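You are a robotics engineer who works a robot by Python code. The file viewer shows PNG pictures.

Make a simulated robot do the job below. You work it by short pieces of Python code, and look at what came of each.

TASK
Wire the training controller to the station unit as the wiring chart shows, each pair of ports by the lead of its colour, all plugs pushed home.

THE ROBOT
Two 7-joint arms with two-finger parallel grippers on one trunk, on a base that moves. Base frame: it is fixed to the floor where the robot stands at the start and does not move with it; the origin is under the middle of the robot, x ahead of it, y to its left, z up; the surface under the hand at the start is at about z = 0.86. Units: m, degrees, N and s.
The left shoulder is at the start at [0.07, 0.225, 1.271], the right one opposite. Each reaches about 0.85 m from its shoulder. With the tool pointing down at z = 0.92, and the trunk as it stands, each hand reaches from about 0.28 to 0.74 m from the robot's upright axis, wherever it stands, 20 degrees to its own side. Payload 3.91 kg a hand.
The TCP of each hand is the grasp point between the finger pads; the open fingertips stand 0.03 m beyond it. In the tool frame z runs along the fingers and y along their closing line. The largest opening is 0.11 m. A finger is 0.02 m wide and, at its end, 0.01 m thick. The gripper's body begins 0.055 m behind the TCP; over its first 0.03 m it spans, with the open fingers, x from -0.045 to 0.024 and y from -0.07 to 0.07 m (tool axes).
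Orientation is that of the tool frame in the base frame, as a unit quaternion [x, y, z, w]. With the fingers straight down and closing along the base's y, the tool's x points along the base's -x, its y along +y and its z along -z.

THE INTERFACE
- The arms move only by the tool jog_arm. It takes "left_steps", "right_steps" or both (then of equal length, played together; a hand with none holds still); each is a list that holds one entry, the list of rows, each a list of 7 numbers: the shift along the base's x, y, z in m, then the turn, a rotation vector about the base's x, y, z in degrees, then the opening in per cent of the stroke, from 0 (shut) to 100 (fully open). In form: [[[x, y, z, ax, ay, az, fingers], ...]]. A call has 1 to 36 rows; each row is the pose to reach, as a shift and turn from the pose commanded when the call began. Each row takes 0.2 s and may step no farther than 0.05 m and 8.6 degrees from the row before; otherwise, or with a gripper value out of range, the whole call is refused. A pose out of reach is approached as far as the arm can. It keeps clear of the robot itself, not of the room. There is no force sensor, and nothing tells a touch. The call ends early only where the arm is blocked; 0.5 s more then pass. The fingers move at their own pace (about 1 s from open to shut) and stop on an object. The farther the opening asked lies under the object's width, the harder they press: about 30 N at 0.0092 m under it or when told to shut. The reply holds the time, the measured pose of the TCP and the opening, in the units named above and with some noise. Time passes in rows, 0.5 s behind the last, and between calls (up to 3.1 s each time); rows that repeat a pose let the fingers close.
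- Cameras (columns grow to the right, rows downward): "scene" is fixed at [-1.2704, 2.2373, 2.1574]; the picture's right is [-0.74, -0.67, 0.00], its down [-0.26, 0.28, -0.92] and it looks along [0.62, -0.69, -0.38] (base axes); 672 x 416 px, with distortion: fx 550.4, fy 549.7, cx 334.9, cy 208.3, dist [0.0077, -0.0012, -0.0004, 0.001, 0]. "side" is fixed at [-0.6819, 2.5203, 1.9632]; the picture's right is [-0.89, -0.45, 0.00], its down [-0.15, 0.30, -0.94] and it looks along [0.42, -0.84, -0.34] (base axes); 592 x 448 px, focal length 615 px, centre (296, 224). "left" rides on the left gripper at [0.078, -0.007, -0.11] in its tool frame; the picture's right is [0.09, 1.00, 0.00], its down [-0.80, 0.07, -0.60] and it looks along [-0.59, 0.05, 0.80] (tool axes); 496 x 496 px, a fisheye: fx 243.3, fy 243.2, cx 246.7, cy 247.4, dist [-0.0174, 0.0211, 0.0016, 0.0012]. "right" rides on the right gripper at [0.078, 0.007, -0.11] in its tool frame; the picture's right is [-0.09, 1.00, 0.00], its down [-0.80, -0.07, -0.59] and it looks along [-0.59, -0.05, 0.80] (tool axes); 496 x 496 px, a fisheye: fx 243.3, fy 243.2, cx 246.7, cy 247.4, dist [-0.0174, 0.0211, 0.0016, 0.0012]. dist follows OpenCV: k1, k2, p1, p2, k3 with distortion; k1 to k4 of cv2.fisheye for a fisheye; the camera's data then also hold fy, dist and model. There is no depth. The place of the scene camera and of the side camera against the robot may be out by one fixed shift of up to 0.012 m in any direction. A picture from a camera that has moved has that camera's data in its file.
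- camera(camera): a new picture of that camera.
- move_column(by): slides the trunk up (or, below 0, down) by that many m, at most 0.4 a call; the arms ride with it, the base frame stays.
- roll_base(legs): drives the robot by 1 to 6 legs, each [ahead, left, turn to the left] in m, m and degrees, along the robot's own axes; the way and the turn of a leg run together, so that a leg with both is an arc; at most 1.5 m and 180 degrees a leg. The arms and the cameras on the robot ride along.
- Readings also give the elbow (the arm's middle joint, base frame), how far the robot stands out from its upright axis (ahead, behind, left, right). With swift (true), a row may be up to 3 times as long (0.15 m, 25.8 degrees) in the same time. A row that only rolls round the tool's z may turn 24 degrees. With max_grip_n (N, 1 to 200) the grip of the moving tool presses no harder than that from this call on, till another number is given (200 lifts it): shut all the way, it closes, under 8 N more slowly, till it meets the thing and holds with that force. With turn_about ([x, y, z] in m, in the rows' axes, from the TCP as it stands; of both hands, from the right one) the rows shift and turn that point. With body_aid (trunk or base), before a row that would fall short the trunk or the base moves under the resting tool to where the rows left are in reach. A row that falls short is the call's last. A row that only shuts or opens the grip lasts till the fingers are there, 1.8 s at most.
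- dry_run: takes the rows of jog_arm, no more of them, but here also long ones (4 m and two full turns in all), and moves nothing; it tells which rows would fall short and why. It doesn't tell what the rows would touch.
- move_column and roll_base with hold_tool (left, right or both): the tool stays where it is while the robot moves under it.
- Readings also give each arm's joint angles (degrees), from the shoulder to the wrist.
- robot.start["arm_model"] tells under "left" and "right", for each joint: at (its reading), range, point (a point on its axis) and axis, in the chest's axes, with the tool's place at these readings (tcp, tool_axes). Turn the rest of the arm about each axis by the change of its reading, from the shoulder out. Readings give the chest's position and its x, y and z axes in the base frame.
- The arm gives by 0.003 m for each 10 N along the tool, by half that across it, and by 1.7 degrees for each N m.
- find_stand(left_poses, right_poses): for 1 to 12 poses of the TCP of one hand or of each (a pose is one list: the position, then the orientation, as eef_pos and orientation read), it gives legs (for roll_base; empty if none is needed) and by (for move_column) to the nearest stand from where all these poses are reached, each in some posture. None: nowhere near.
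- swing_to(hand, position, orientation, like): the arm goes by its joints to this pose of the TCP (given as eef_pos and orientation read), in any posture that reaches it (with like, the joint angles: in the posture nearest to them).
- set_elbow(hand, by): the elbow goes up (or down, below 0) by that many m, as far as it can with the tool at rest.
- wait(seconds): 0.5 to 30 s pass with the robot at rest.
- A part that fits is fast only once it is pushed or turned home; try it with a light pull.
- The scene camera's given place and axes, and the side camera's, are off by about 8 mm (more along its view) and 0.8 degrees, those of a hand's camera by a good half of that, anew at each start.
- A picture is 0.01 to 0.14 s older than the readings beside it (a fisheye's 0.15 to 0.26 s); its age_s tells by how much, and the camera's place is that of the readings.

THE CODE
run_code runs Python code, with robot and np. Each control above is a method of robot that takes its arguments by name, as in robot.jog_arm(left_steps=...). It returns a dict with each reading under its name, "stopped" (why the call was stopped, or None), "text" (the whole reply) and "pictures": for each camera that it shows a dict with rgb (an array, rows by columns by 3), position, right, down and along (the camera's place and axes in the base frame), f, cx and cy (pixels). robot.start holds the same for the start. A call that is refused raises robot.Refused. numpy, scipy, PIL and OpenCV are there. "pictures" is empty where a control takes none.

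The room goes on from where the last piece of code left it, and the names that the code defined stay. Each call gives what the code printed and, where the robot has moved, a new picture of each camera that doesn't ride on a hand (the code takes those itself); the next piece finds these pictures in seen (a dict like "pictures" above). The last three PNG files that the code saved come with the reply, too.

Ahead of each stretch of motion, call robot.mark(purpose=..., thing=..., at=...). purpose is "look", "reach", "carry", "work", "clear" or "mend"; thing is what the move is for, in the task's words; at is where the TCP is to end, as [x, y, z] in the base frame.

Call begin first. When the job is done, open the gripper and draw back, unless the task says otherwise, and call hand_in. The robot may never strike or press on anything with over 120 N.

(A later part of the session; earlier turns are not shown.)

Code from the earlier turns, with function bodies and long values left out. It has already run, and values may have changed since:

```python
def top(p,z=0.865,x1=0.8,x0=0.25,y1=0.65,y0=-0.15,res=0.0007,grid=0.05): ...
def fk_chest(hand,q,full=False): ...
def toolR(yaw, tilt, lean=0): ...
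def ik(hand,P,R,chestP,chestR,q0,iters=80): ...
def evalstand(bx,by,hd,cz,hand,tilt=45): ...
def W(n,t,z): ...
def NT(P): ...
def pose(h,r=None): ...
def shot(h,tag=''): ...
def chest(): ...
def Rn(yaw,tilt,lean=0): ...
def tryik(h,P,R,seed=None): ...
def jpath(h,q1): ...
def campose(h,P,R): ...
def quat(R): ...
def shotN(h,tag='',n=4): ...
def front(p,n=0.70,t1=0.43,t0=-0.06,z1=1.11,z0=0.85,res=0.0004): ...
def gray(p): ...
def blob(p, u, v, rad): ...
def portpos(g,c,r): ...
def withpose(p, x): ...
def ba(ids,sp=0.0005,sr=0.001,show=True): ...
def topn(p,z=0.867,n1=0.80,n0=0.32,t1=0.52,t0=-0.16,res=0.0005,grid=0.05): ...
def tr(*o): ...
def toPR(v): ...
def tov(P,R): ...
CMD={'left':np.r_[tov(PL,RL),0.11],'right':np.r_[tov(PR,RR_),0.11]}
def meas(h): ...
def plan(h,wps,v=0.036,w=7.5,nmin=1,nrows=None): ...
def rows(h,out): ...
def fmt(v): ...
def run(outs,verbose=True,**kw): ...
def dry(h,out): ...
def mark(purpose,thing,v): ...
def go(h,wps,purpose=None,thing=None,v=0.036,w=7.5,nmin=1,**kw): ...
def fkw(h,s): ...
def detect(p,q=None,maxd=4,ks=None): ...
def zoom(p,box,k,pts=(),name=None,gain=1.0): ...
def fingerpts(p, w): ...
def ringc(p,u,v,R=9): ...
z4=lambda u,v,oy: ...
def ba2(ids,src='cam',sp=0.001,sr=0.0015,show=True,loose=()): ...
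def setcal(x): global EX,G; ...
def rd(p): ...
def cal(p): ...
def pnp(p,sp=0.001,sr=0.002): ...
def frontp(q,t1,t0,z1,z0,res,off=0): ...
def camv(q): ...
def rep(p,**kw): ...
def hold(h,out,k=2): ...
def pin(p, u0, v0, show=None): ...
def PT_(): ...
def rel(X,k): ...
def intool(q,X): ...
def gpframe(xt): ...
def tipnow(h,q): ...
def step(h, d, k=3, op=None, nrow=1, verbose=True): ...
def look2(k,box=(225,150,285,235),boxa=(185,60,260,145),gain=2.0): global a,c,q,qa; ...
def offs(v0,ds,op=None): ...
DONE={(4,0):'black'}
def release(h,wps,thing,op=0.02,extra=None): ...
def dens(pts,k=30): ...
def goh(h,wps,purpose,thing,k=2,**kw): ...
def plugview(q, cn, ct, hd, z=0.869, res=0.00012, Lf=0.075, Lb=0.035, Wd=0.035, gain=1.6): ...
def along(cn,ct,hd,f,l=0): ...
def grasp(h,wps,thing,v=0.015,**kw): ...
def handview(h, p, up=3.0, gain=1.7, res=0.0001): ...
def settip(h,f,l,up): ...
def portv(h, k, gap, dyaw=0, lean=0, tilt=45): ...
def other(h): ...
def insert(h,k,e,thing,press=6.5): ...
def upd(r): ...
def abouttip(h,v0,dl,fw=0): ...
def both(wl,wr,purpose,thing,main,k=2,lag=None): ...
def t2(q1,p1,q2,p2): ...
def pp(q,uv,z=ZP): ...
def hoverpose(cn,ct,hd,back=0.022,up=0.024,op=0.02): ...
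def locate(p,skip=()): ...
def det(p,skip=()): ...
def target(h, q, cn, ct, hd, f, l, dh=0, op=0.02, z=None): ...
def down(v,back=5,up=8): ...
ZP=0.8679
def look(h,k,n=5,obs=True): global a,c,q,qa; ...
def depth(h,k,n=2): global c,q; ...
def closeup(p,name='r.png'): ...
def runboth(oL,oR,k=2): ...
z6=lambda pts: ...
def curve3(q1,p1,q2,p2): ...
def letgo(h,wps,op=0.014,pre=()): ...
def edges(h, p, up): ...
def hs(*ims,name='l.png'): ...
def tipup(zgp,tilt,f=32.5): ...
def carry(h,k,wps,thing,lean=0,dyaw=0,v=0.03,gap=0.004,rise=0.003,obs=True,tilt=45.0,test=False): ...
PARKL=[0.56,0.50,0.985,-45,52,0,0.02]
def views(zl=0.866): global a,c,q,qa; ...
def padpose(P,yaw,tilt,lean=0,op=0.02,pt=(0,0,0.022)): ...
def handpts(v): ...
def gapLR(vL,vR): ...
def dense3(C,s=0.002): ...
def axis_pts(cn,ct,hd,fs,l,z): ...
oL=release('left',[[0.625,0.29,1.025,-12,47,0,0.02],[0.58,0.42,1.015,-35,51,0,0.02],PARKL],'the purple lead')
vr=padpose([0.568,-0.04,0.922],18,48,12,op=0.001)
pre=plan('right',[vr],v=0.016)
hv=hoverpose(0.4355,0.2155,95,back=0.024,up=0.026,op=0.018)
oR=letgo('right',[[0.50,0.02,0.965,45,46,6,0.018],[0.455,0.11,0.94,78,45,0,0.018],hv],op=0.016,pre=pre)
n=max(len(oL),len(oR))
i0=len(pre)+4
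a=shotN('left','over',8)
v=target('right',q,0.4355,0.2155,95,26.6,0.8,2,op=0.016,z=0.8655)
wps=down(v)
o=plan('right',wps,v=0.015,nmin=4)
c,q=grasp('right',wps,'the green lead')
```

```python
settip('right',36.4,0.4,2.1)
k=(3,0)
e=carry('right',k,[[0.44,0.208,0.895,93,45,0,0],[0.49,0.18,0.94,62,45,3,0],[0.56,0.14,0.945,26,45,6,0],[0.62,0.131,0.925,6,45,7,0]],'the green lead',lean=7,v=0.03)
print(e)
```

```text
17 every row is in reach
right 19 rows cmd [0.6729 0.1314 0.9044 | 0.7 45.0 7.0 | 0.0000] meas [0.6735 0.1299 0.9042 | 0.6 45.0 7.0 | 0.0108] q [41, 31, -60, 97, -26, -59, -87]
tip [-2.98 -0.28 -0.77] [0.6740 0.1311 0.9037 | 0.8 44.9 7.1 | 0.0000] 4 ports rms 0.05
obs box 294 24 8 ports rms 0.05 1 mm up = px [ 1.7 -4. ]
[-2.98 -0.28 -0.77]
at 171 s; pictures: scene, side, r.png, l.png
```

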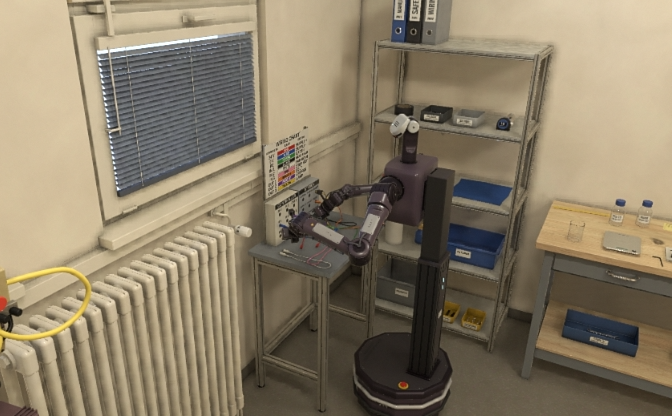

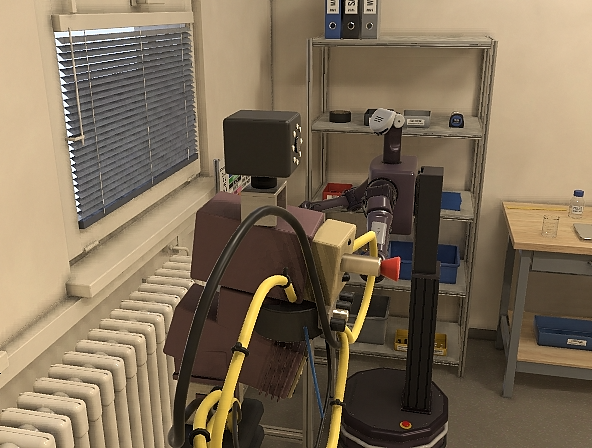

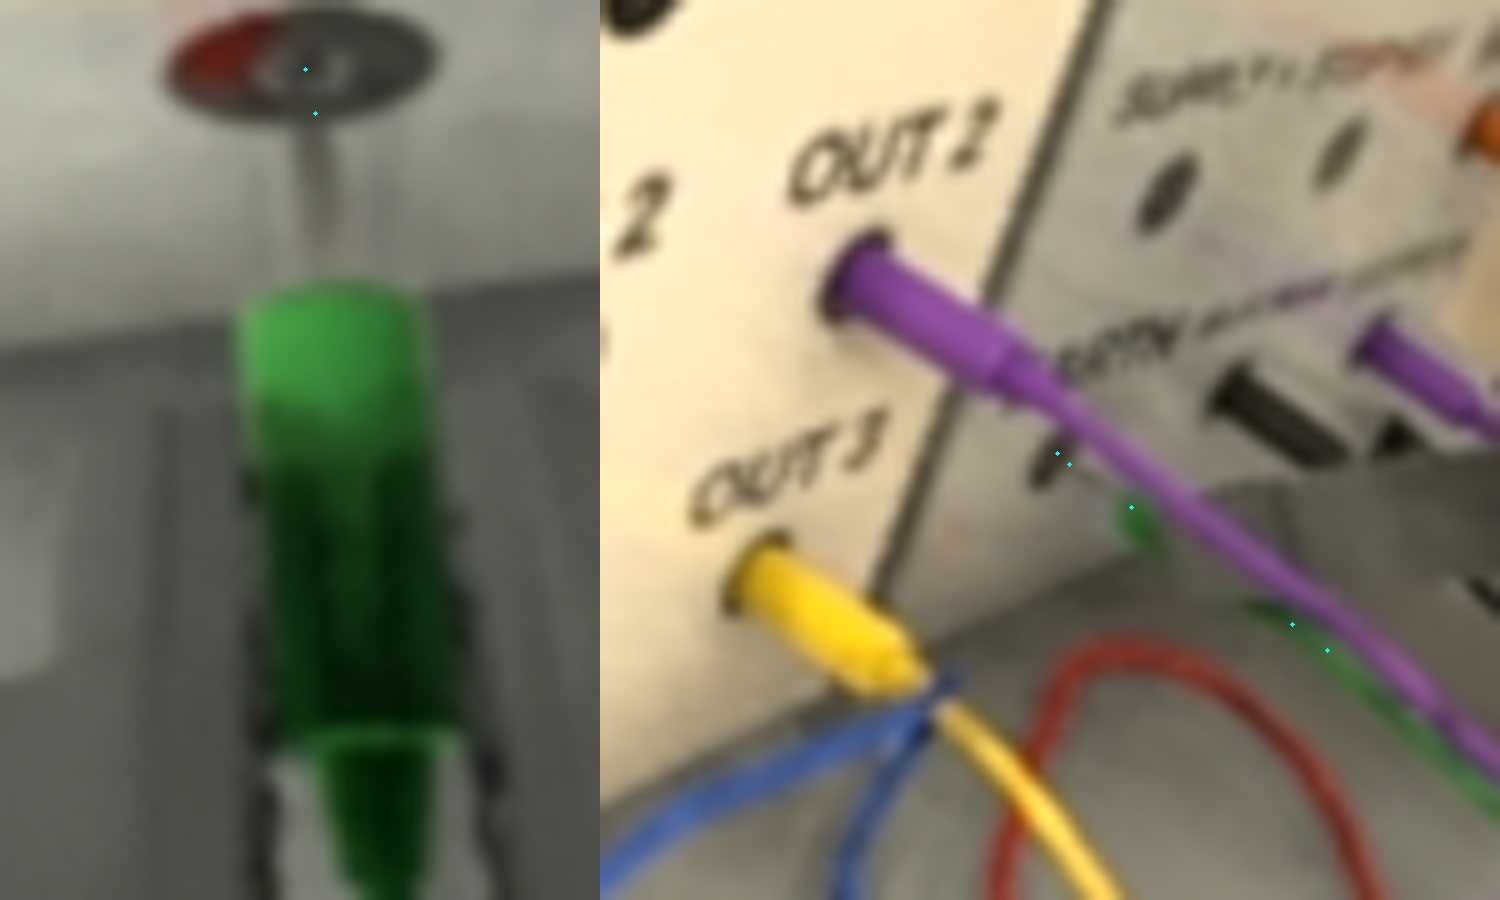

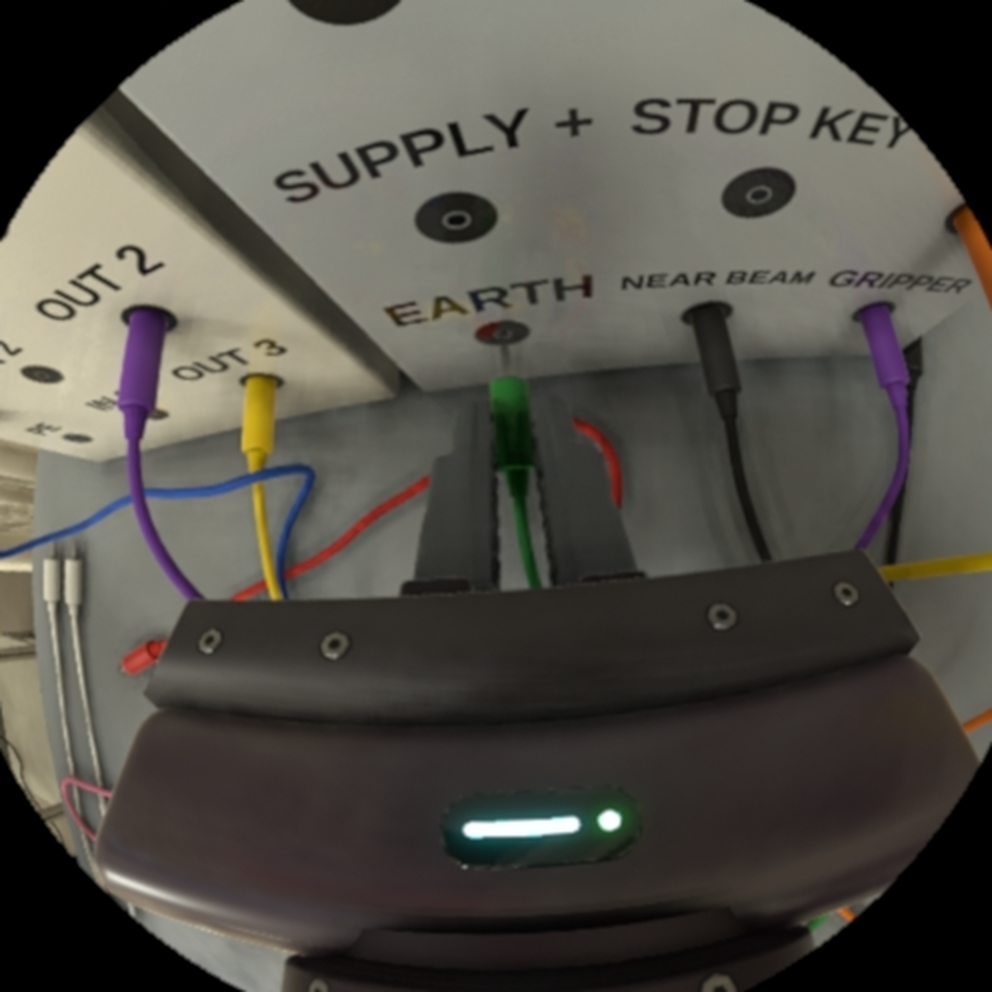

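```python
ok=insert('right',k,e,'the green lead')
if ok: DONE[k]='green'
c=shotN('right','in',4);closeup(c,'r.png')
a=shotN('left','over',6);qa=det(a);zoom(a,(280,60,496,290),5,name='l.png',gain=1.4)
```

```text
right 6 rows cmd [0.6829 0.1318 0.9052 | 0.7 45.0 7.0 | 0.0000] meas [0.6818 0.1304 0.9046 | 0.5 44.8 6.9 | 0.0108] q [42, 30, -59, 94, -28, -59, -87]
  tip [4.69 0.15 0.28] 4 ports rms 0.03 tilt 44.8
right 5 rows cmd [0.6968 0.1320 0.9052 | 0.7 45.0 7.0 | 0.0000] meas [0.6917 0.1313 0.9043 | 0.7 44.6 6.8 | 0.0107] q [43, 28, -59, 92, -28, -58, -88]
  tip [1.471e+01 4.800e-01 1.000e-02] 3 ports rms 0.03 tilt 44.6
right 3 rows cmd [0.6882 0.1319 0.9052 | 0.7 45.0 7.0 | 0.0000] meas [0.6915 0.1314 0.9040 | 0.7 45.0 7.1 | 0.0107] q [42, 29, -60, 93, -27, -58, -88]
  tip [14.89  0.48  0.09] 3 ports rms 0.02 tilt 45.0
holds
left 8 ports rms 0.09 pnp [0.5626 0.5013 0.9855 | -44.9 52.0 0.2 | 0.0000]
at 174 s; pictures: scene, side, r.png, l.png
```

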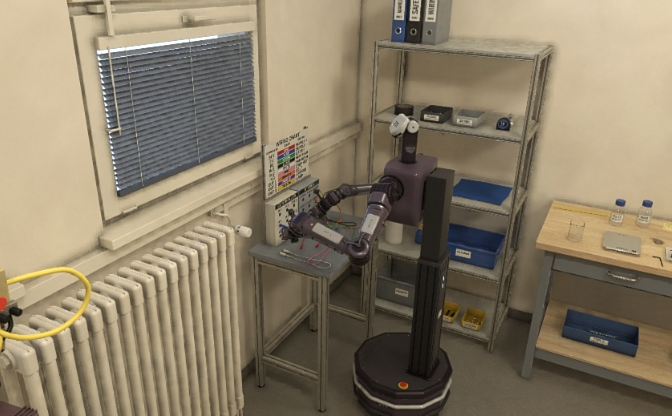

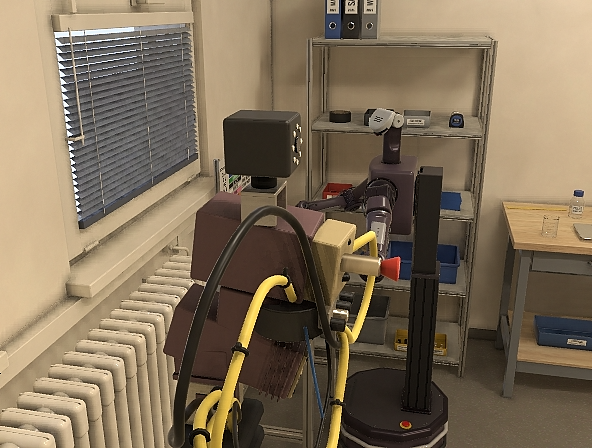

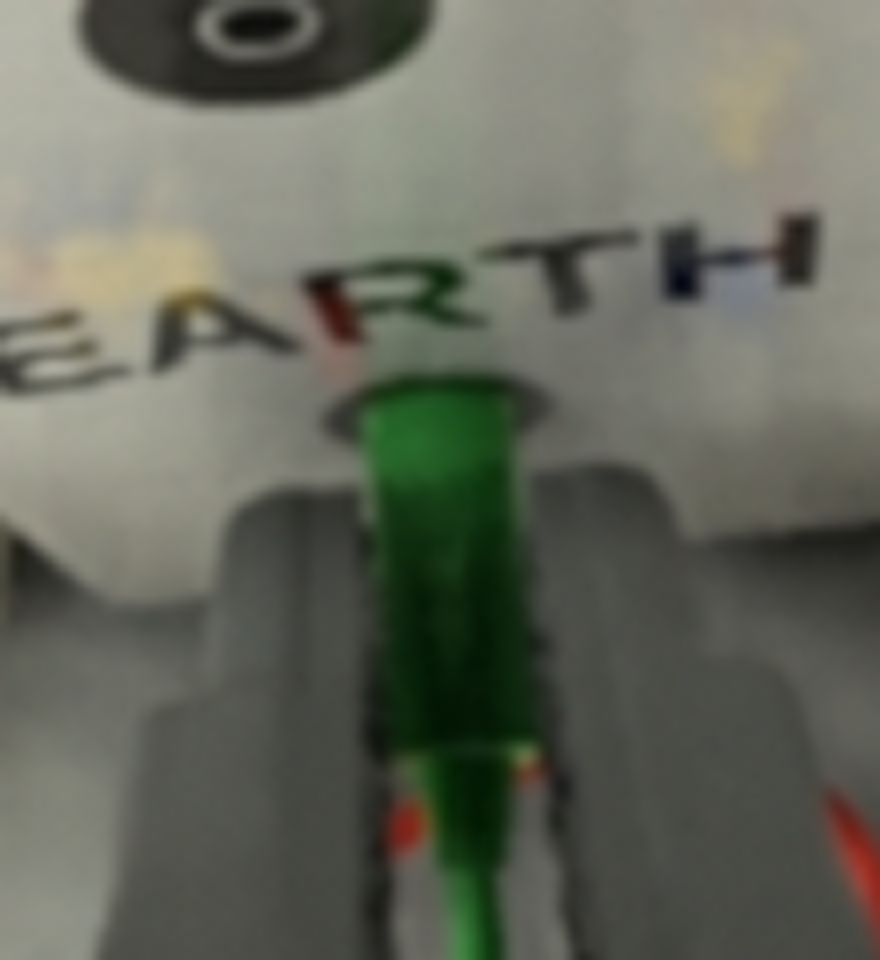

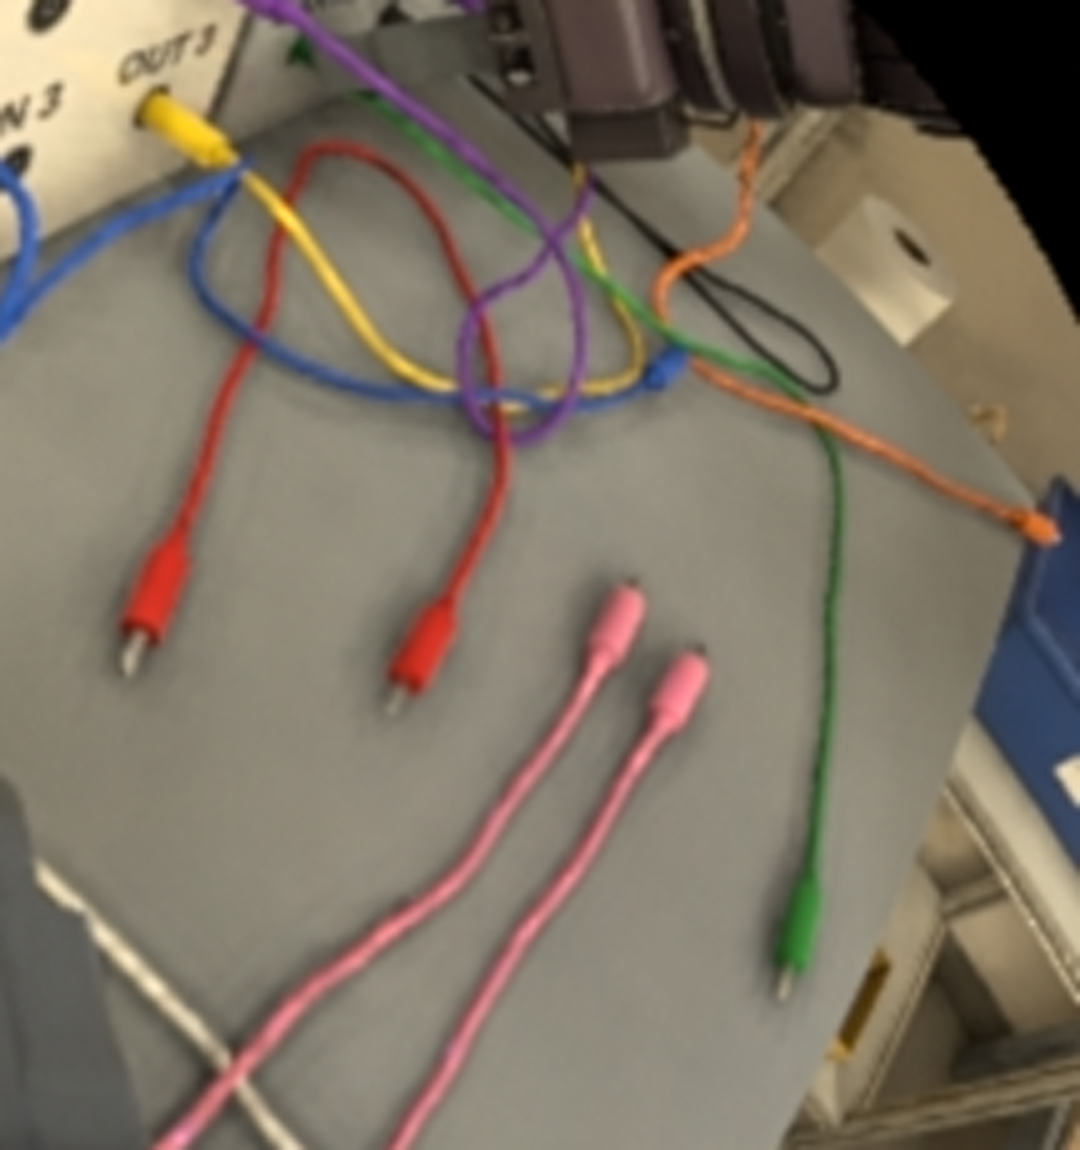

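```python
hv=hoverpose(0.5297,0.2915,99,back=0.02,up=0.026,op=0.019)
oR=release('right',[[0.60,0.135,0.965,16,45,5,0.02],[0.535,0.19,0.975,58,45,2,0.02],[0.528,0.255,0.935,93,45,0,0.019],hv],'the green lead')
print(len(oR),dry('right',oR))
mark('clear','the green lead',oR[5]);run({'right':oR[:6]})
mark('reach','the red lead',oR[-1]);run({'right':hold('right',oR[6:],2)})
views()
hs(plugview(q,0.5297,0.2915,99,z=ZP,Lf=0.05),name='p.png')
```

```text
20 every row is in reach
right 6 rows cmd [0.6246 0.1332 0.9560 | 8.3 45.0 5.9 | 0.0200] meas [0.6236 0.1358 0.9567 | 8.3 45.0 6.0 | 0.0197] q [34, 32, -47, 110, -46, -63, -83]
right 16 rows cmd [0.5328 0.2717 0.8920 | 99.0 45.0 0.0 | 0.0190] meas [0.5312 0.2727 0.8939 | 99.1 44.9 0.1 | 0.0197] q [50, 21, -60, 80, -68, -2, -149]
left 8 ports rms 0.04 pnp [0.5619 0.5007 0.9855 | -44.9 52.0 0.2 | 0.0000]
right 1 ports rms 0.00 pnp [0.5313 0.2725 0.8937 | 99.2 44.9 0.1 | 0.0000]
at 180 s; pictures: scene, side, l.png, r.png, p.png
```

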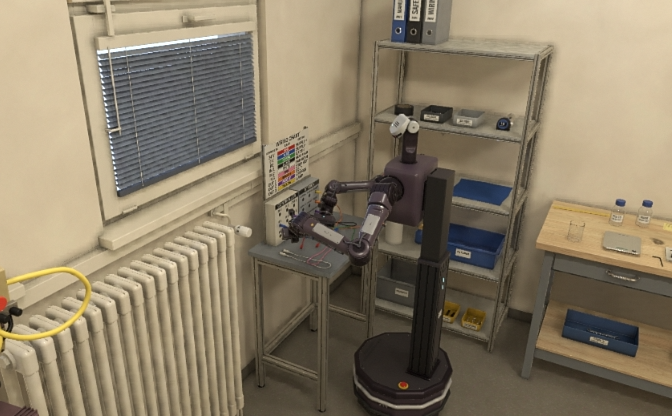

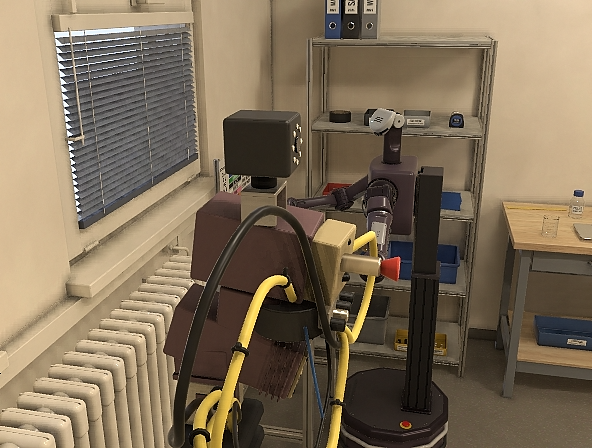

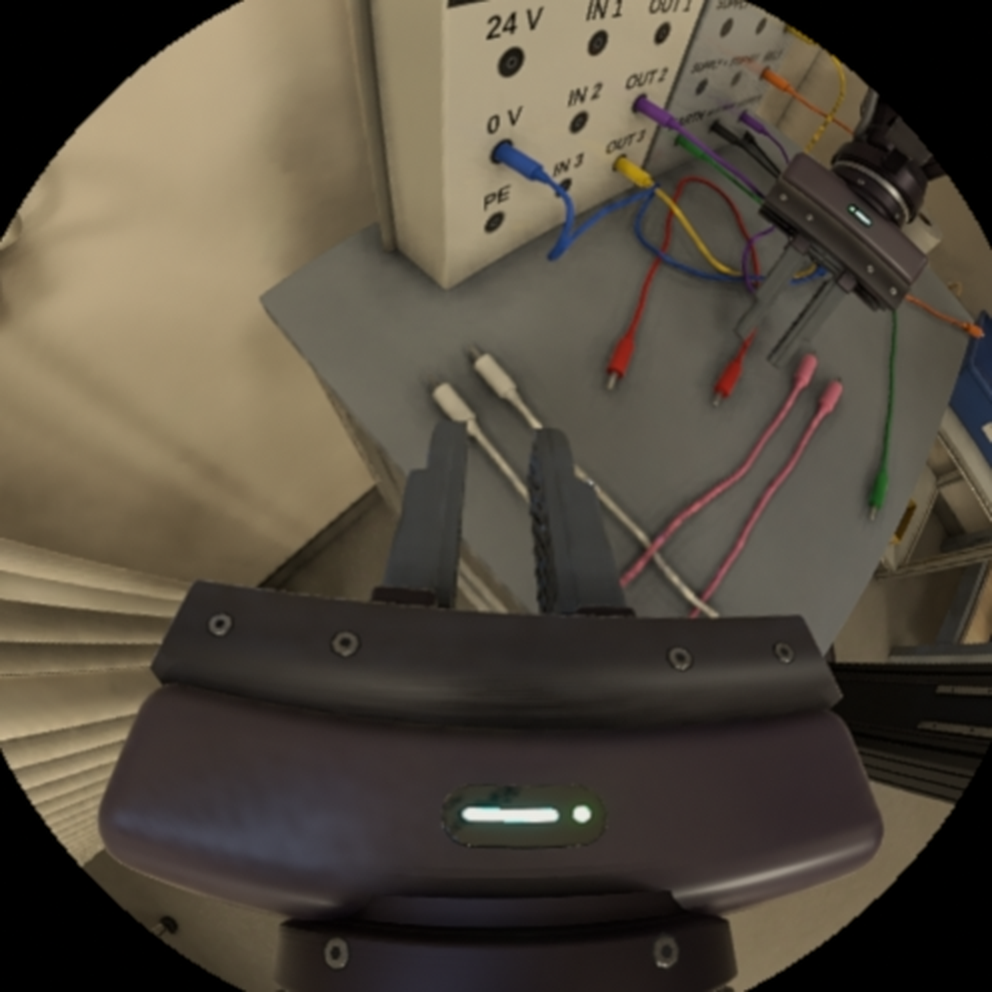

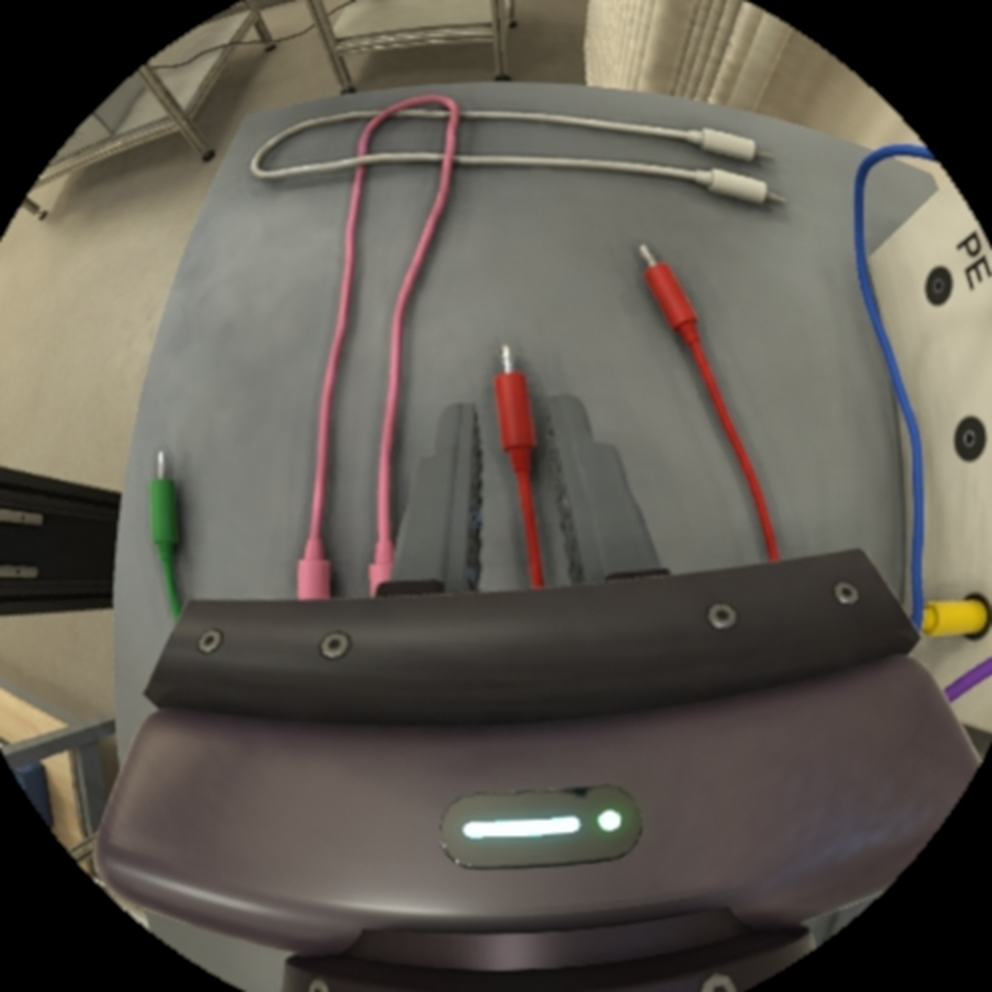

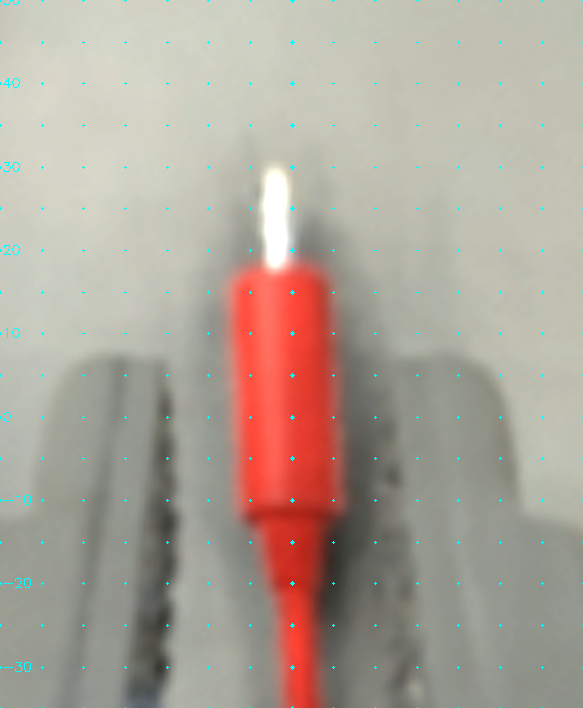

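```python
v=target('right',q,0.5297,0.2915,99,30.3,0.6,2.5,op=0.018,z=0.8655);print(fmt(v))
wps=down(v);o=plan('right',wps,v=0.015,nmin=4);print(dry('right',o))
c,q=grasp('right',wps,'the red lead')
hs(handview('right',c,1.8),name='r.png')
```

```text
[0.5306 0.2882 0.8655 | 101.5 45.0 0.0 | 0.0180]
every row is in reach
right 6 rows cmd [0.5306 0.2882 0.8655 | 101.5 45.0 0.0 | 0.0000] meas [0.5301 0.2891 0.8649 | 101.6 44.9 -0.0 | 0.0107] q [49, 16, -61, 73, -67, -2, -155]
right 0 ports rms 0.00 pnp [0.5302 0.2891 0.8649 | 101.6 44.9 0.0 | 0.0000]
at 181 s; pictures: scene, side, r.png
```

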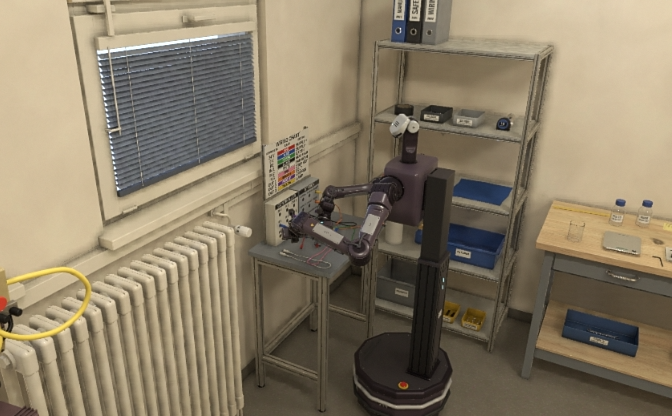

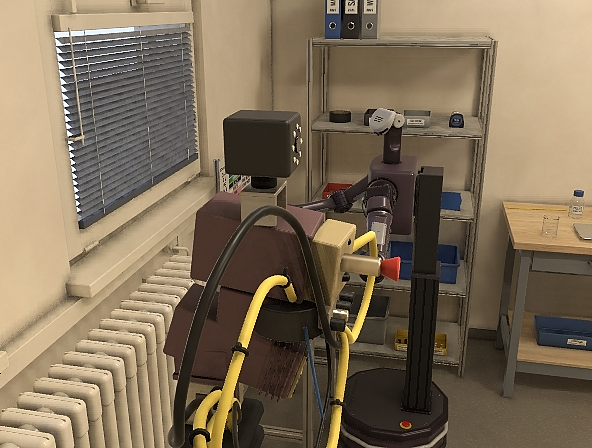

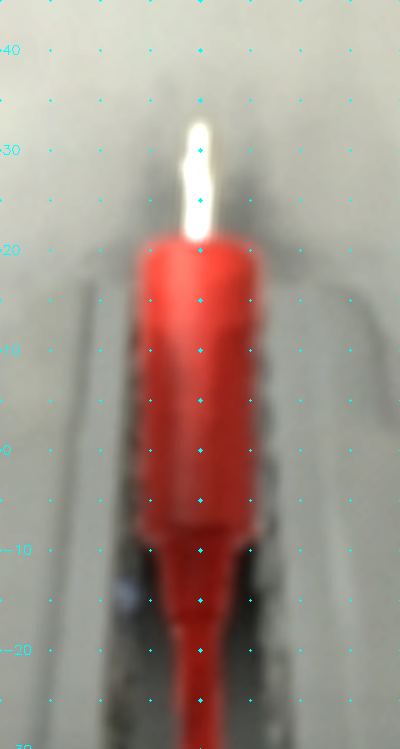

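```python
settip('right',33.4,0.3,2.0)
k=(3,1)
e=carry('right',k,[[0.527,0.31,0.882,101,45,0,0],[0.518,0.348,0.92,96,45,0,0],[0.512,0.30,0.975,74,45,0,0],[0.535,0.19,0.995,36,45,3,0],[0.605,0.137,0.982,8,45,5,0]],'the red lead',lean=5,v=0.032)
print(e)
```

```text
19 every row is in reach
right 21 rows cmd [0.6759 0.1315 0.9646 | 0.7 45.0 5.0 | 0.0000] meas [0.6759 0.1323 0.9620 | 0.6 45.0 5.3 | 0.0107] q [46, 28, -53, 99, -48, -64, -74]
tip [-3.43  0.62 -2.01] [0.6765 0.1321 0.9626 | 0.7 44.9 5.3 | 0.0000] 7 ports rms 0.07
obs box 305 0 7 ports rms 0.03 1 mm up = px [ 2.  -4.6]
[-3.43  0.62 -2.01]
at 186 s; pictures: scene, side, r.png, l.png
```

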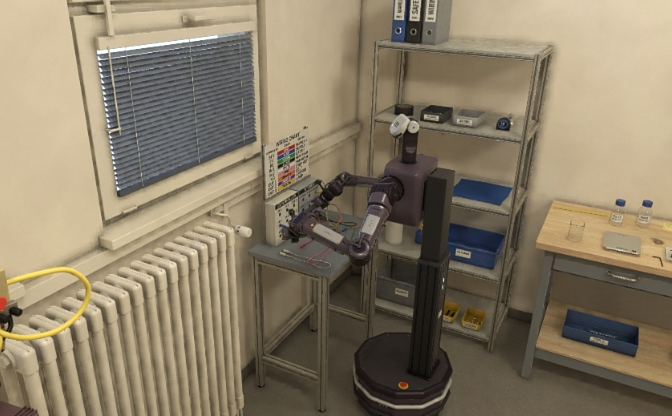

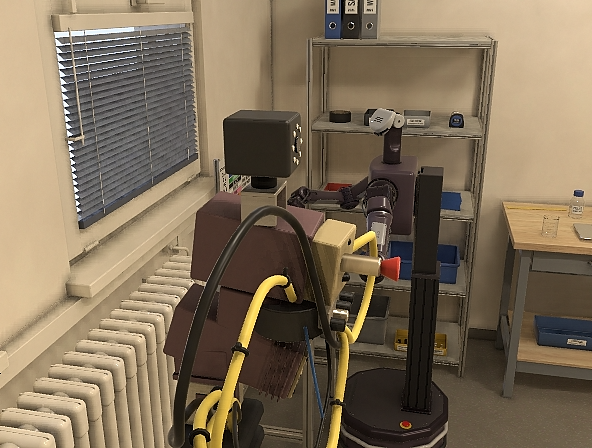

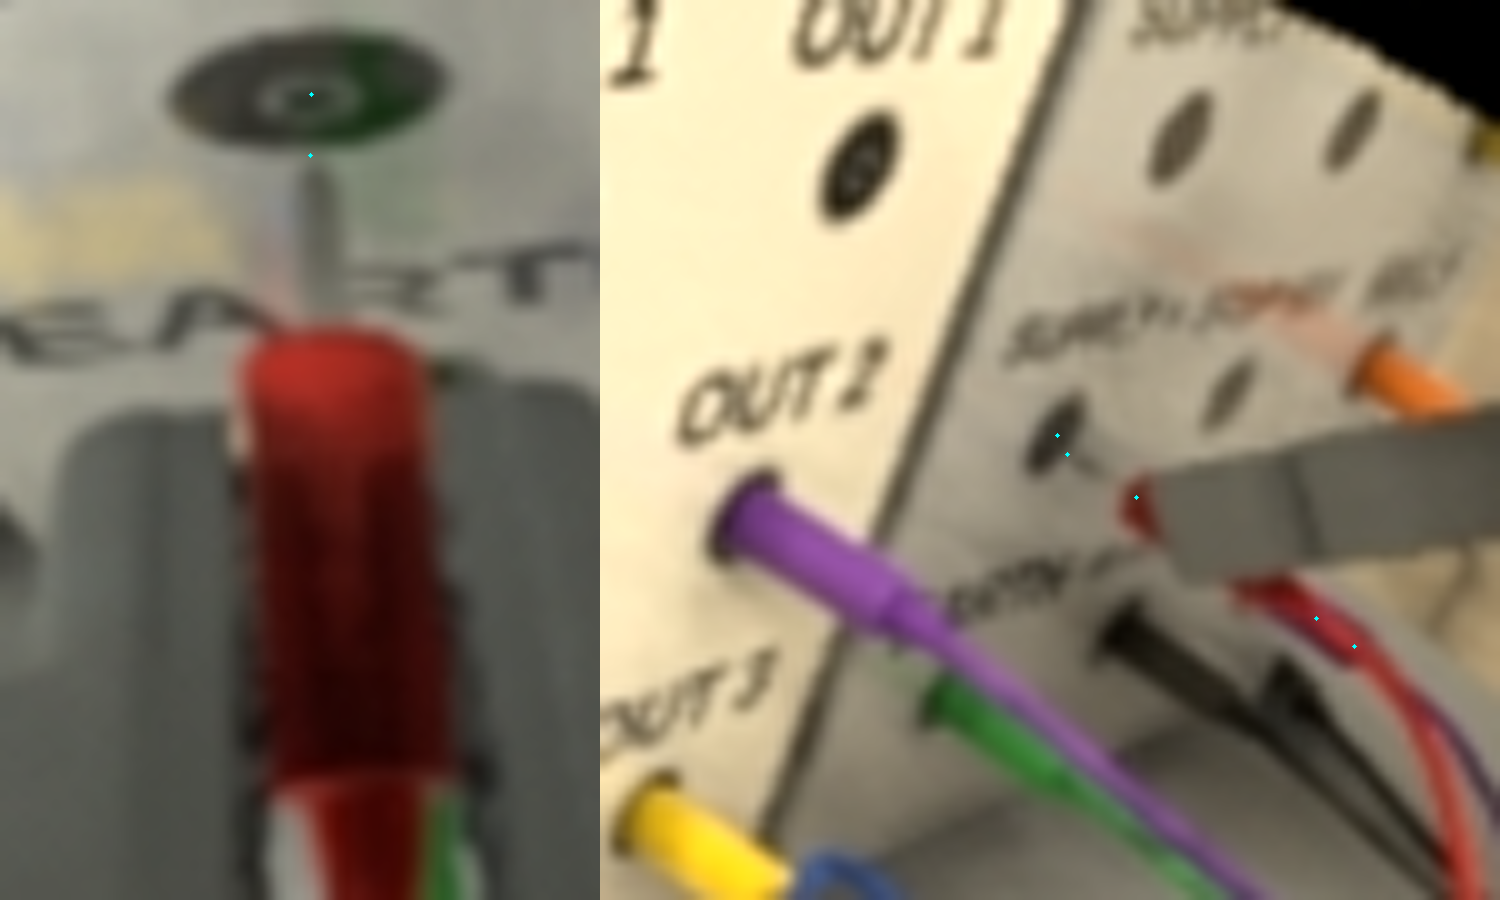

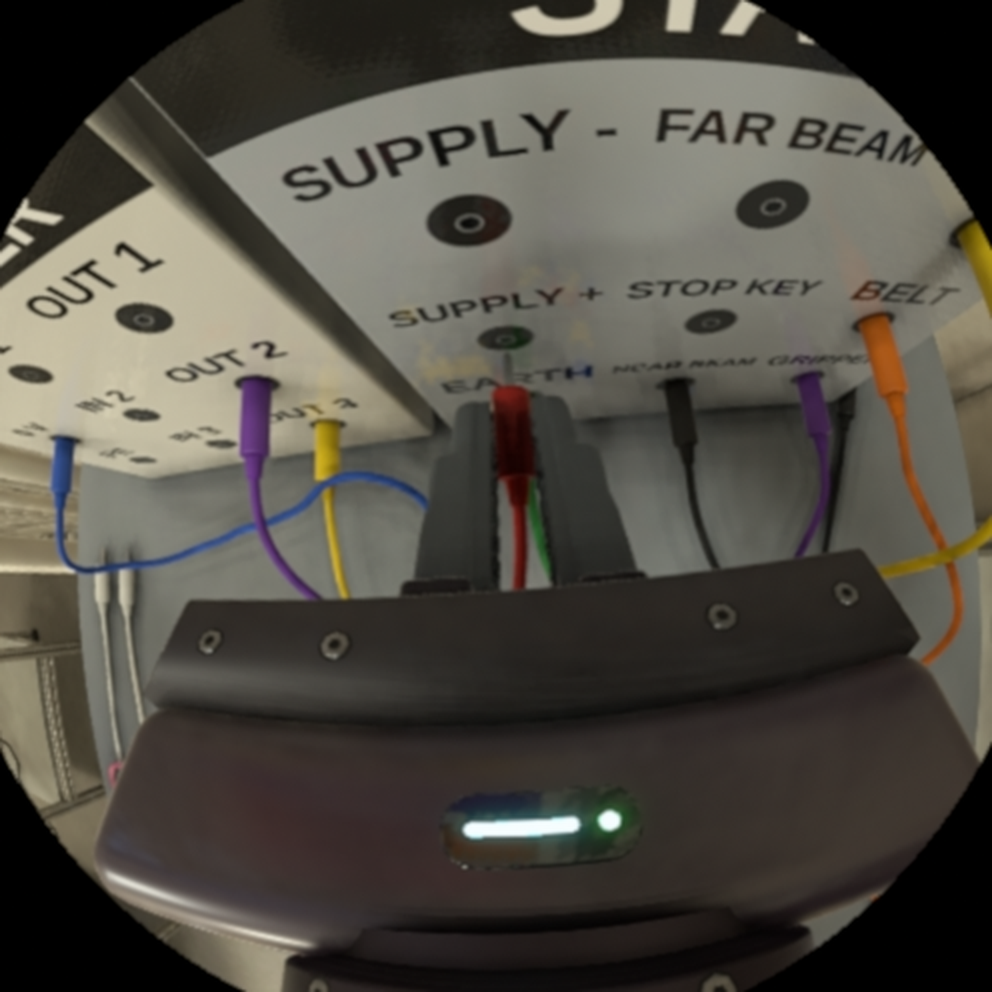

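```python
a=shotN('left','over',6);qa=det(a);zoom(a,(260,40,496,270),5,name='l.png',gain=1.4)
print(look('right',k,obs=False),fmt(meas('right')))
```

```text
left 7 ports rms 0.02 pnp [0.5617 0.5006 0.9857 | -44.9 52.0 0.2 | 0.0000]
tip [-3.4   0.68 -1.98] [0.6765 0.1322 0.9627 | 0.7 44.9 5.3 | 0.0000] 7 ports rms 0.07
[-3.4   0.68 -1.98] [0.6759 0.1323 0.9620 | 0.6 45.0 5.3 | 0.0107]
at 186 s; pictures: l.png, r.png
```

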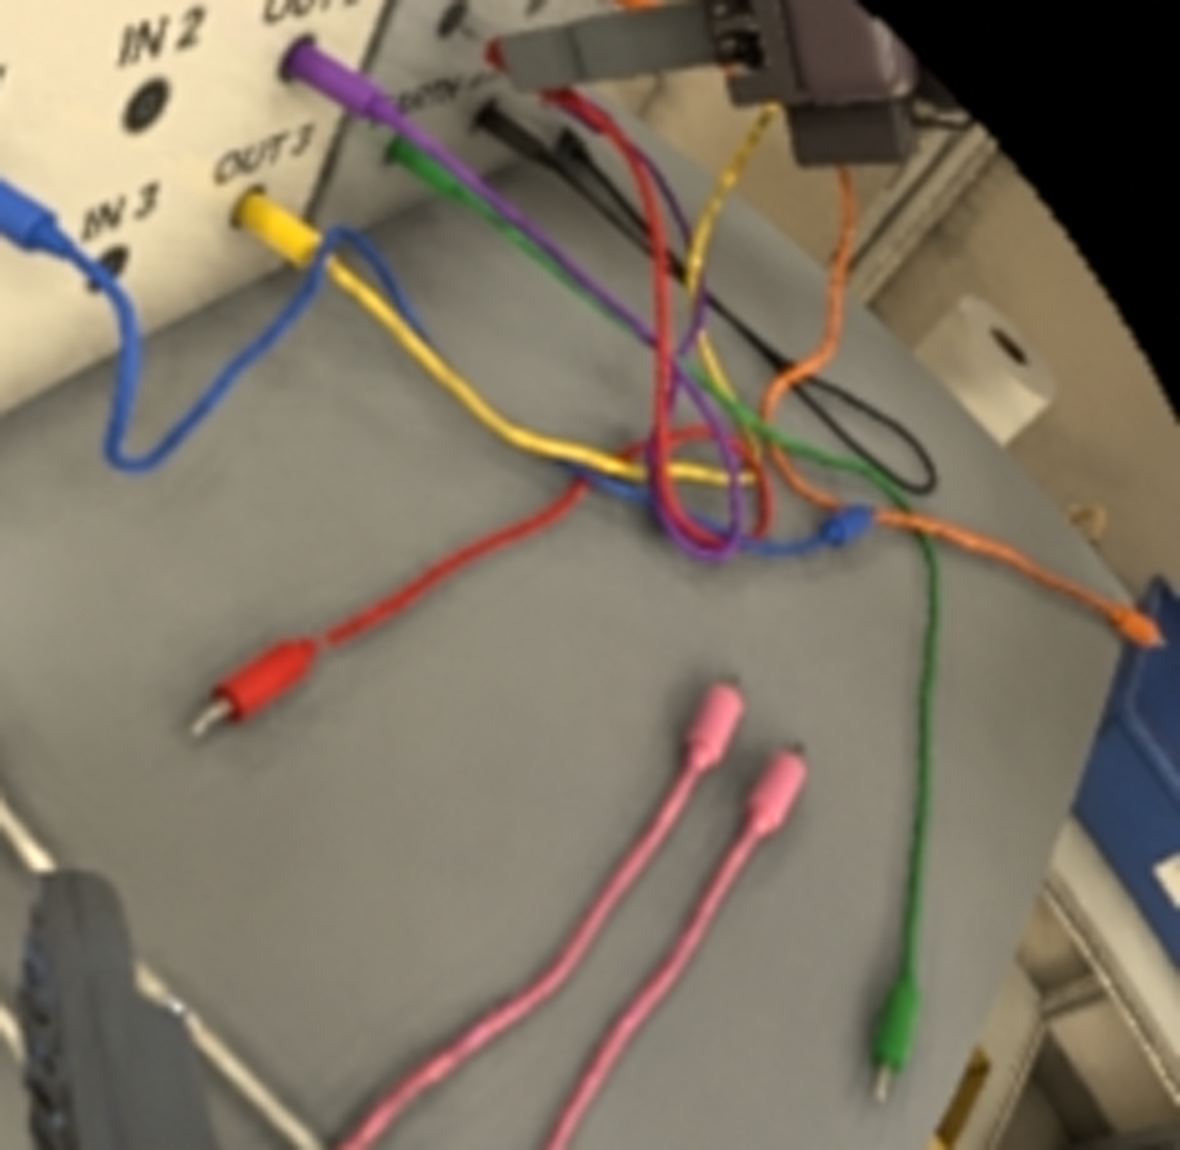

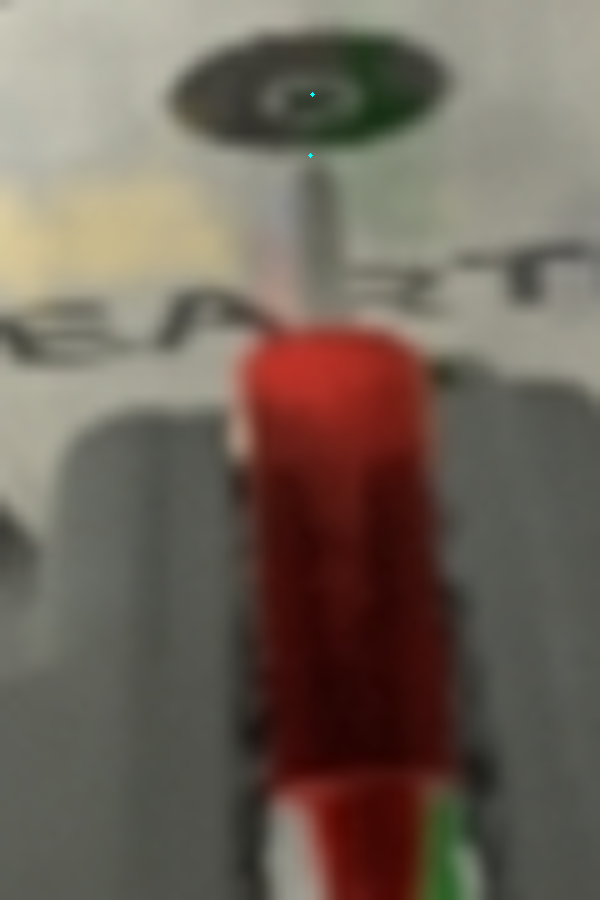

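```python
o=offs(CMD['right'],[(0.6,-0.5,1.6)]);mark('work','the red lead',offs(CMD['right'],[(17.7,-0.5,1.6)])[0]);run({'right':hold('right',o,1)})
e=look('right',k,obs=False)
if abs(e[1])<0.9 and abs(e[2])<0.9:
    ok=insert('right',k,e,'the red lead')
    if ok: DONE[k]='red'
    c=shotN('right','in',4);closeup(c,'r.png')
    a=shotN('left','over',6);qa=det(a);zoom(a,(260,40,496,270),5,name='l.png',gain=1.4)
```

```text
right 2 rows cmd [0.6766 0.1310 0.9662 | 0.7 45.0 5.0 | 0.0000] meas [0.6778 0.1311 0.9653 | 0.8 45.1 5.3 | 0.0107] q [46, 28, -52, 99, -49, -64, -74]
tip [-2.72  0.39 -1.04] [0.6772 0.1319 0.9636 | 0.8 44.9 5.3 | 0.0000] 7 ports rms 0.05
at 186 s; pictures: scene, side, r.png
```

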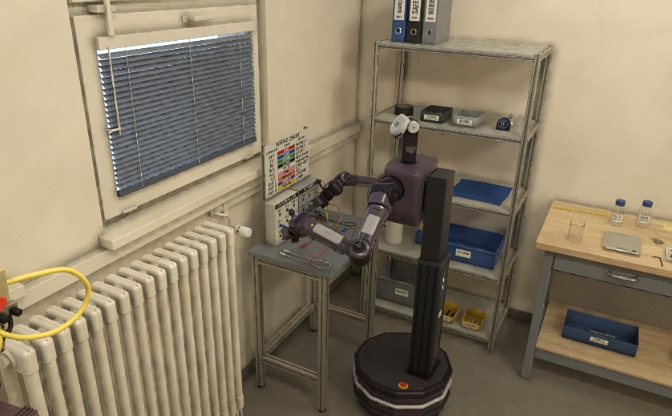

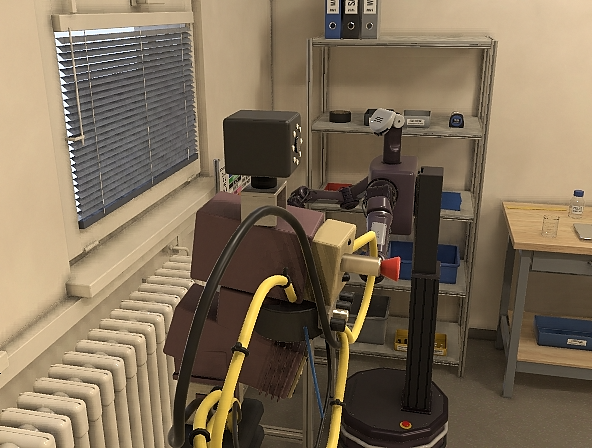

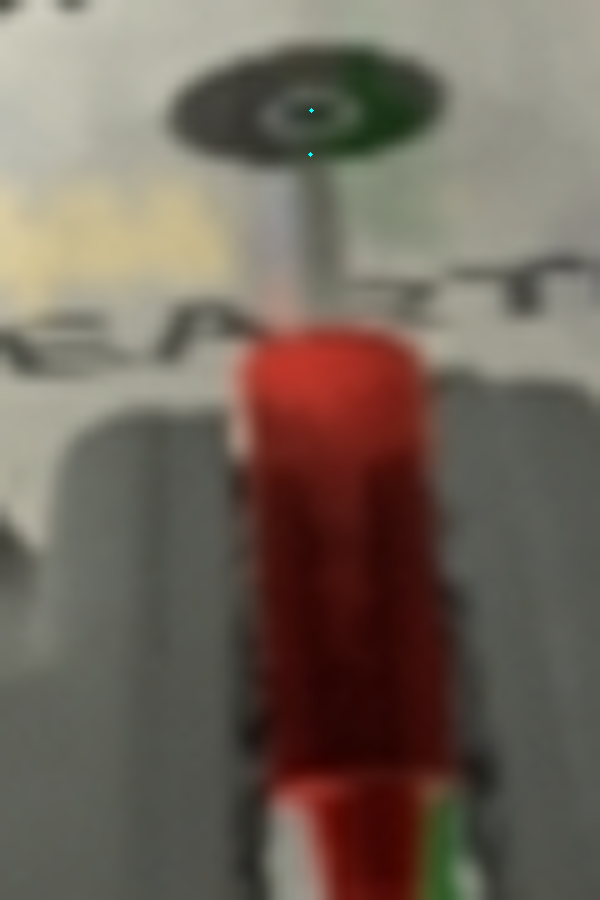

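```python
e=look('right',k,obs=False)
if abs(e[1])<1.2 and abs(e[2])<1.2:
    ok=insert('right',k,e*np.array([1,0.8,0.8]),'the red lead')
    if ok: DONE[k]='red'
    c=shotN('right','in',4);closeup(c,'r.png')
    a=shotN('left','over',6);qa=det(a);zoom(a,(260,40,496,270),5,name='l.png',gain=1.4)
```

```text
tip [-2.72  0.39 -1.04] [0.6772 0.1319 0.9636 | 0.8 44.9 5.3 | 0.0000] 7 ports rms 0.04
right 6 rows cmd [0.6863 0.1308 0.9670 | 0.7 45.0 5.0 | 0.0000] meas [0.6851 0.1311 0.9655 | 0.6 44.6 5.0 | 0.0107] q [46, 27, -52, 97, -50, -64, -74]
  tip [4.5  0.19 0.66] 7 ports rms 0.05 tilt 44.6
right 5 rows cmd [0.7001 0.1310 0.9670 | 0.7 45.0 5.0 | 0.0000] meas [0.6942 0.1318 0.9663 | 0.7 44.3 4.9 | 0.0107] q [48, 26, -53, 94, -49, -62, -75]
  tip [14.47  0.23  0.37] 6 ports rms 0.09 tilt 44.2
right 3 rows cmd [0.6916 0.1309 0.9670 | 0.7 45.0 5.0 | 0.0000] meas [0.6942 0.1318 0.9660 | 0.7 44.7 5.2 | 0.0107] q [47, 27, -53, 96, -48, -62, -75]
  tip [14.42  0.21  0.4 ] 7 ports rms 0.09 tilt 44.6
holds
left 6 ports rms 0.05 pnp [0.5632 0.5014 0.9851 | -44.8 52.0 0.1 | 0.0000]
at 190 s; pictures: scene, side, r.png, l.png
```

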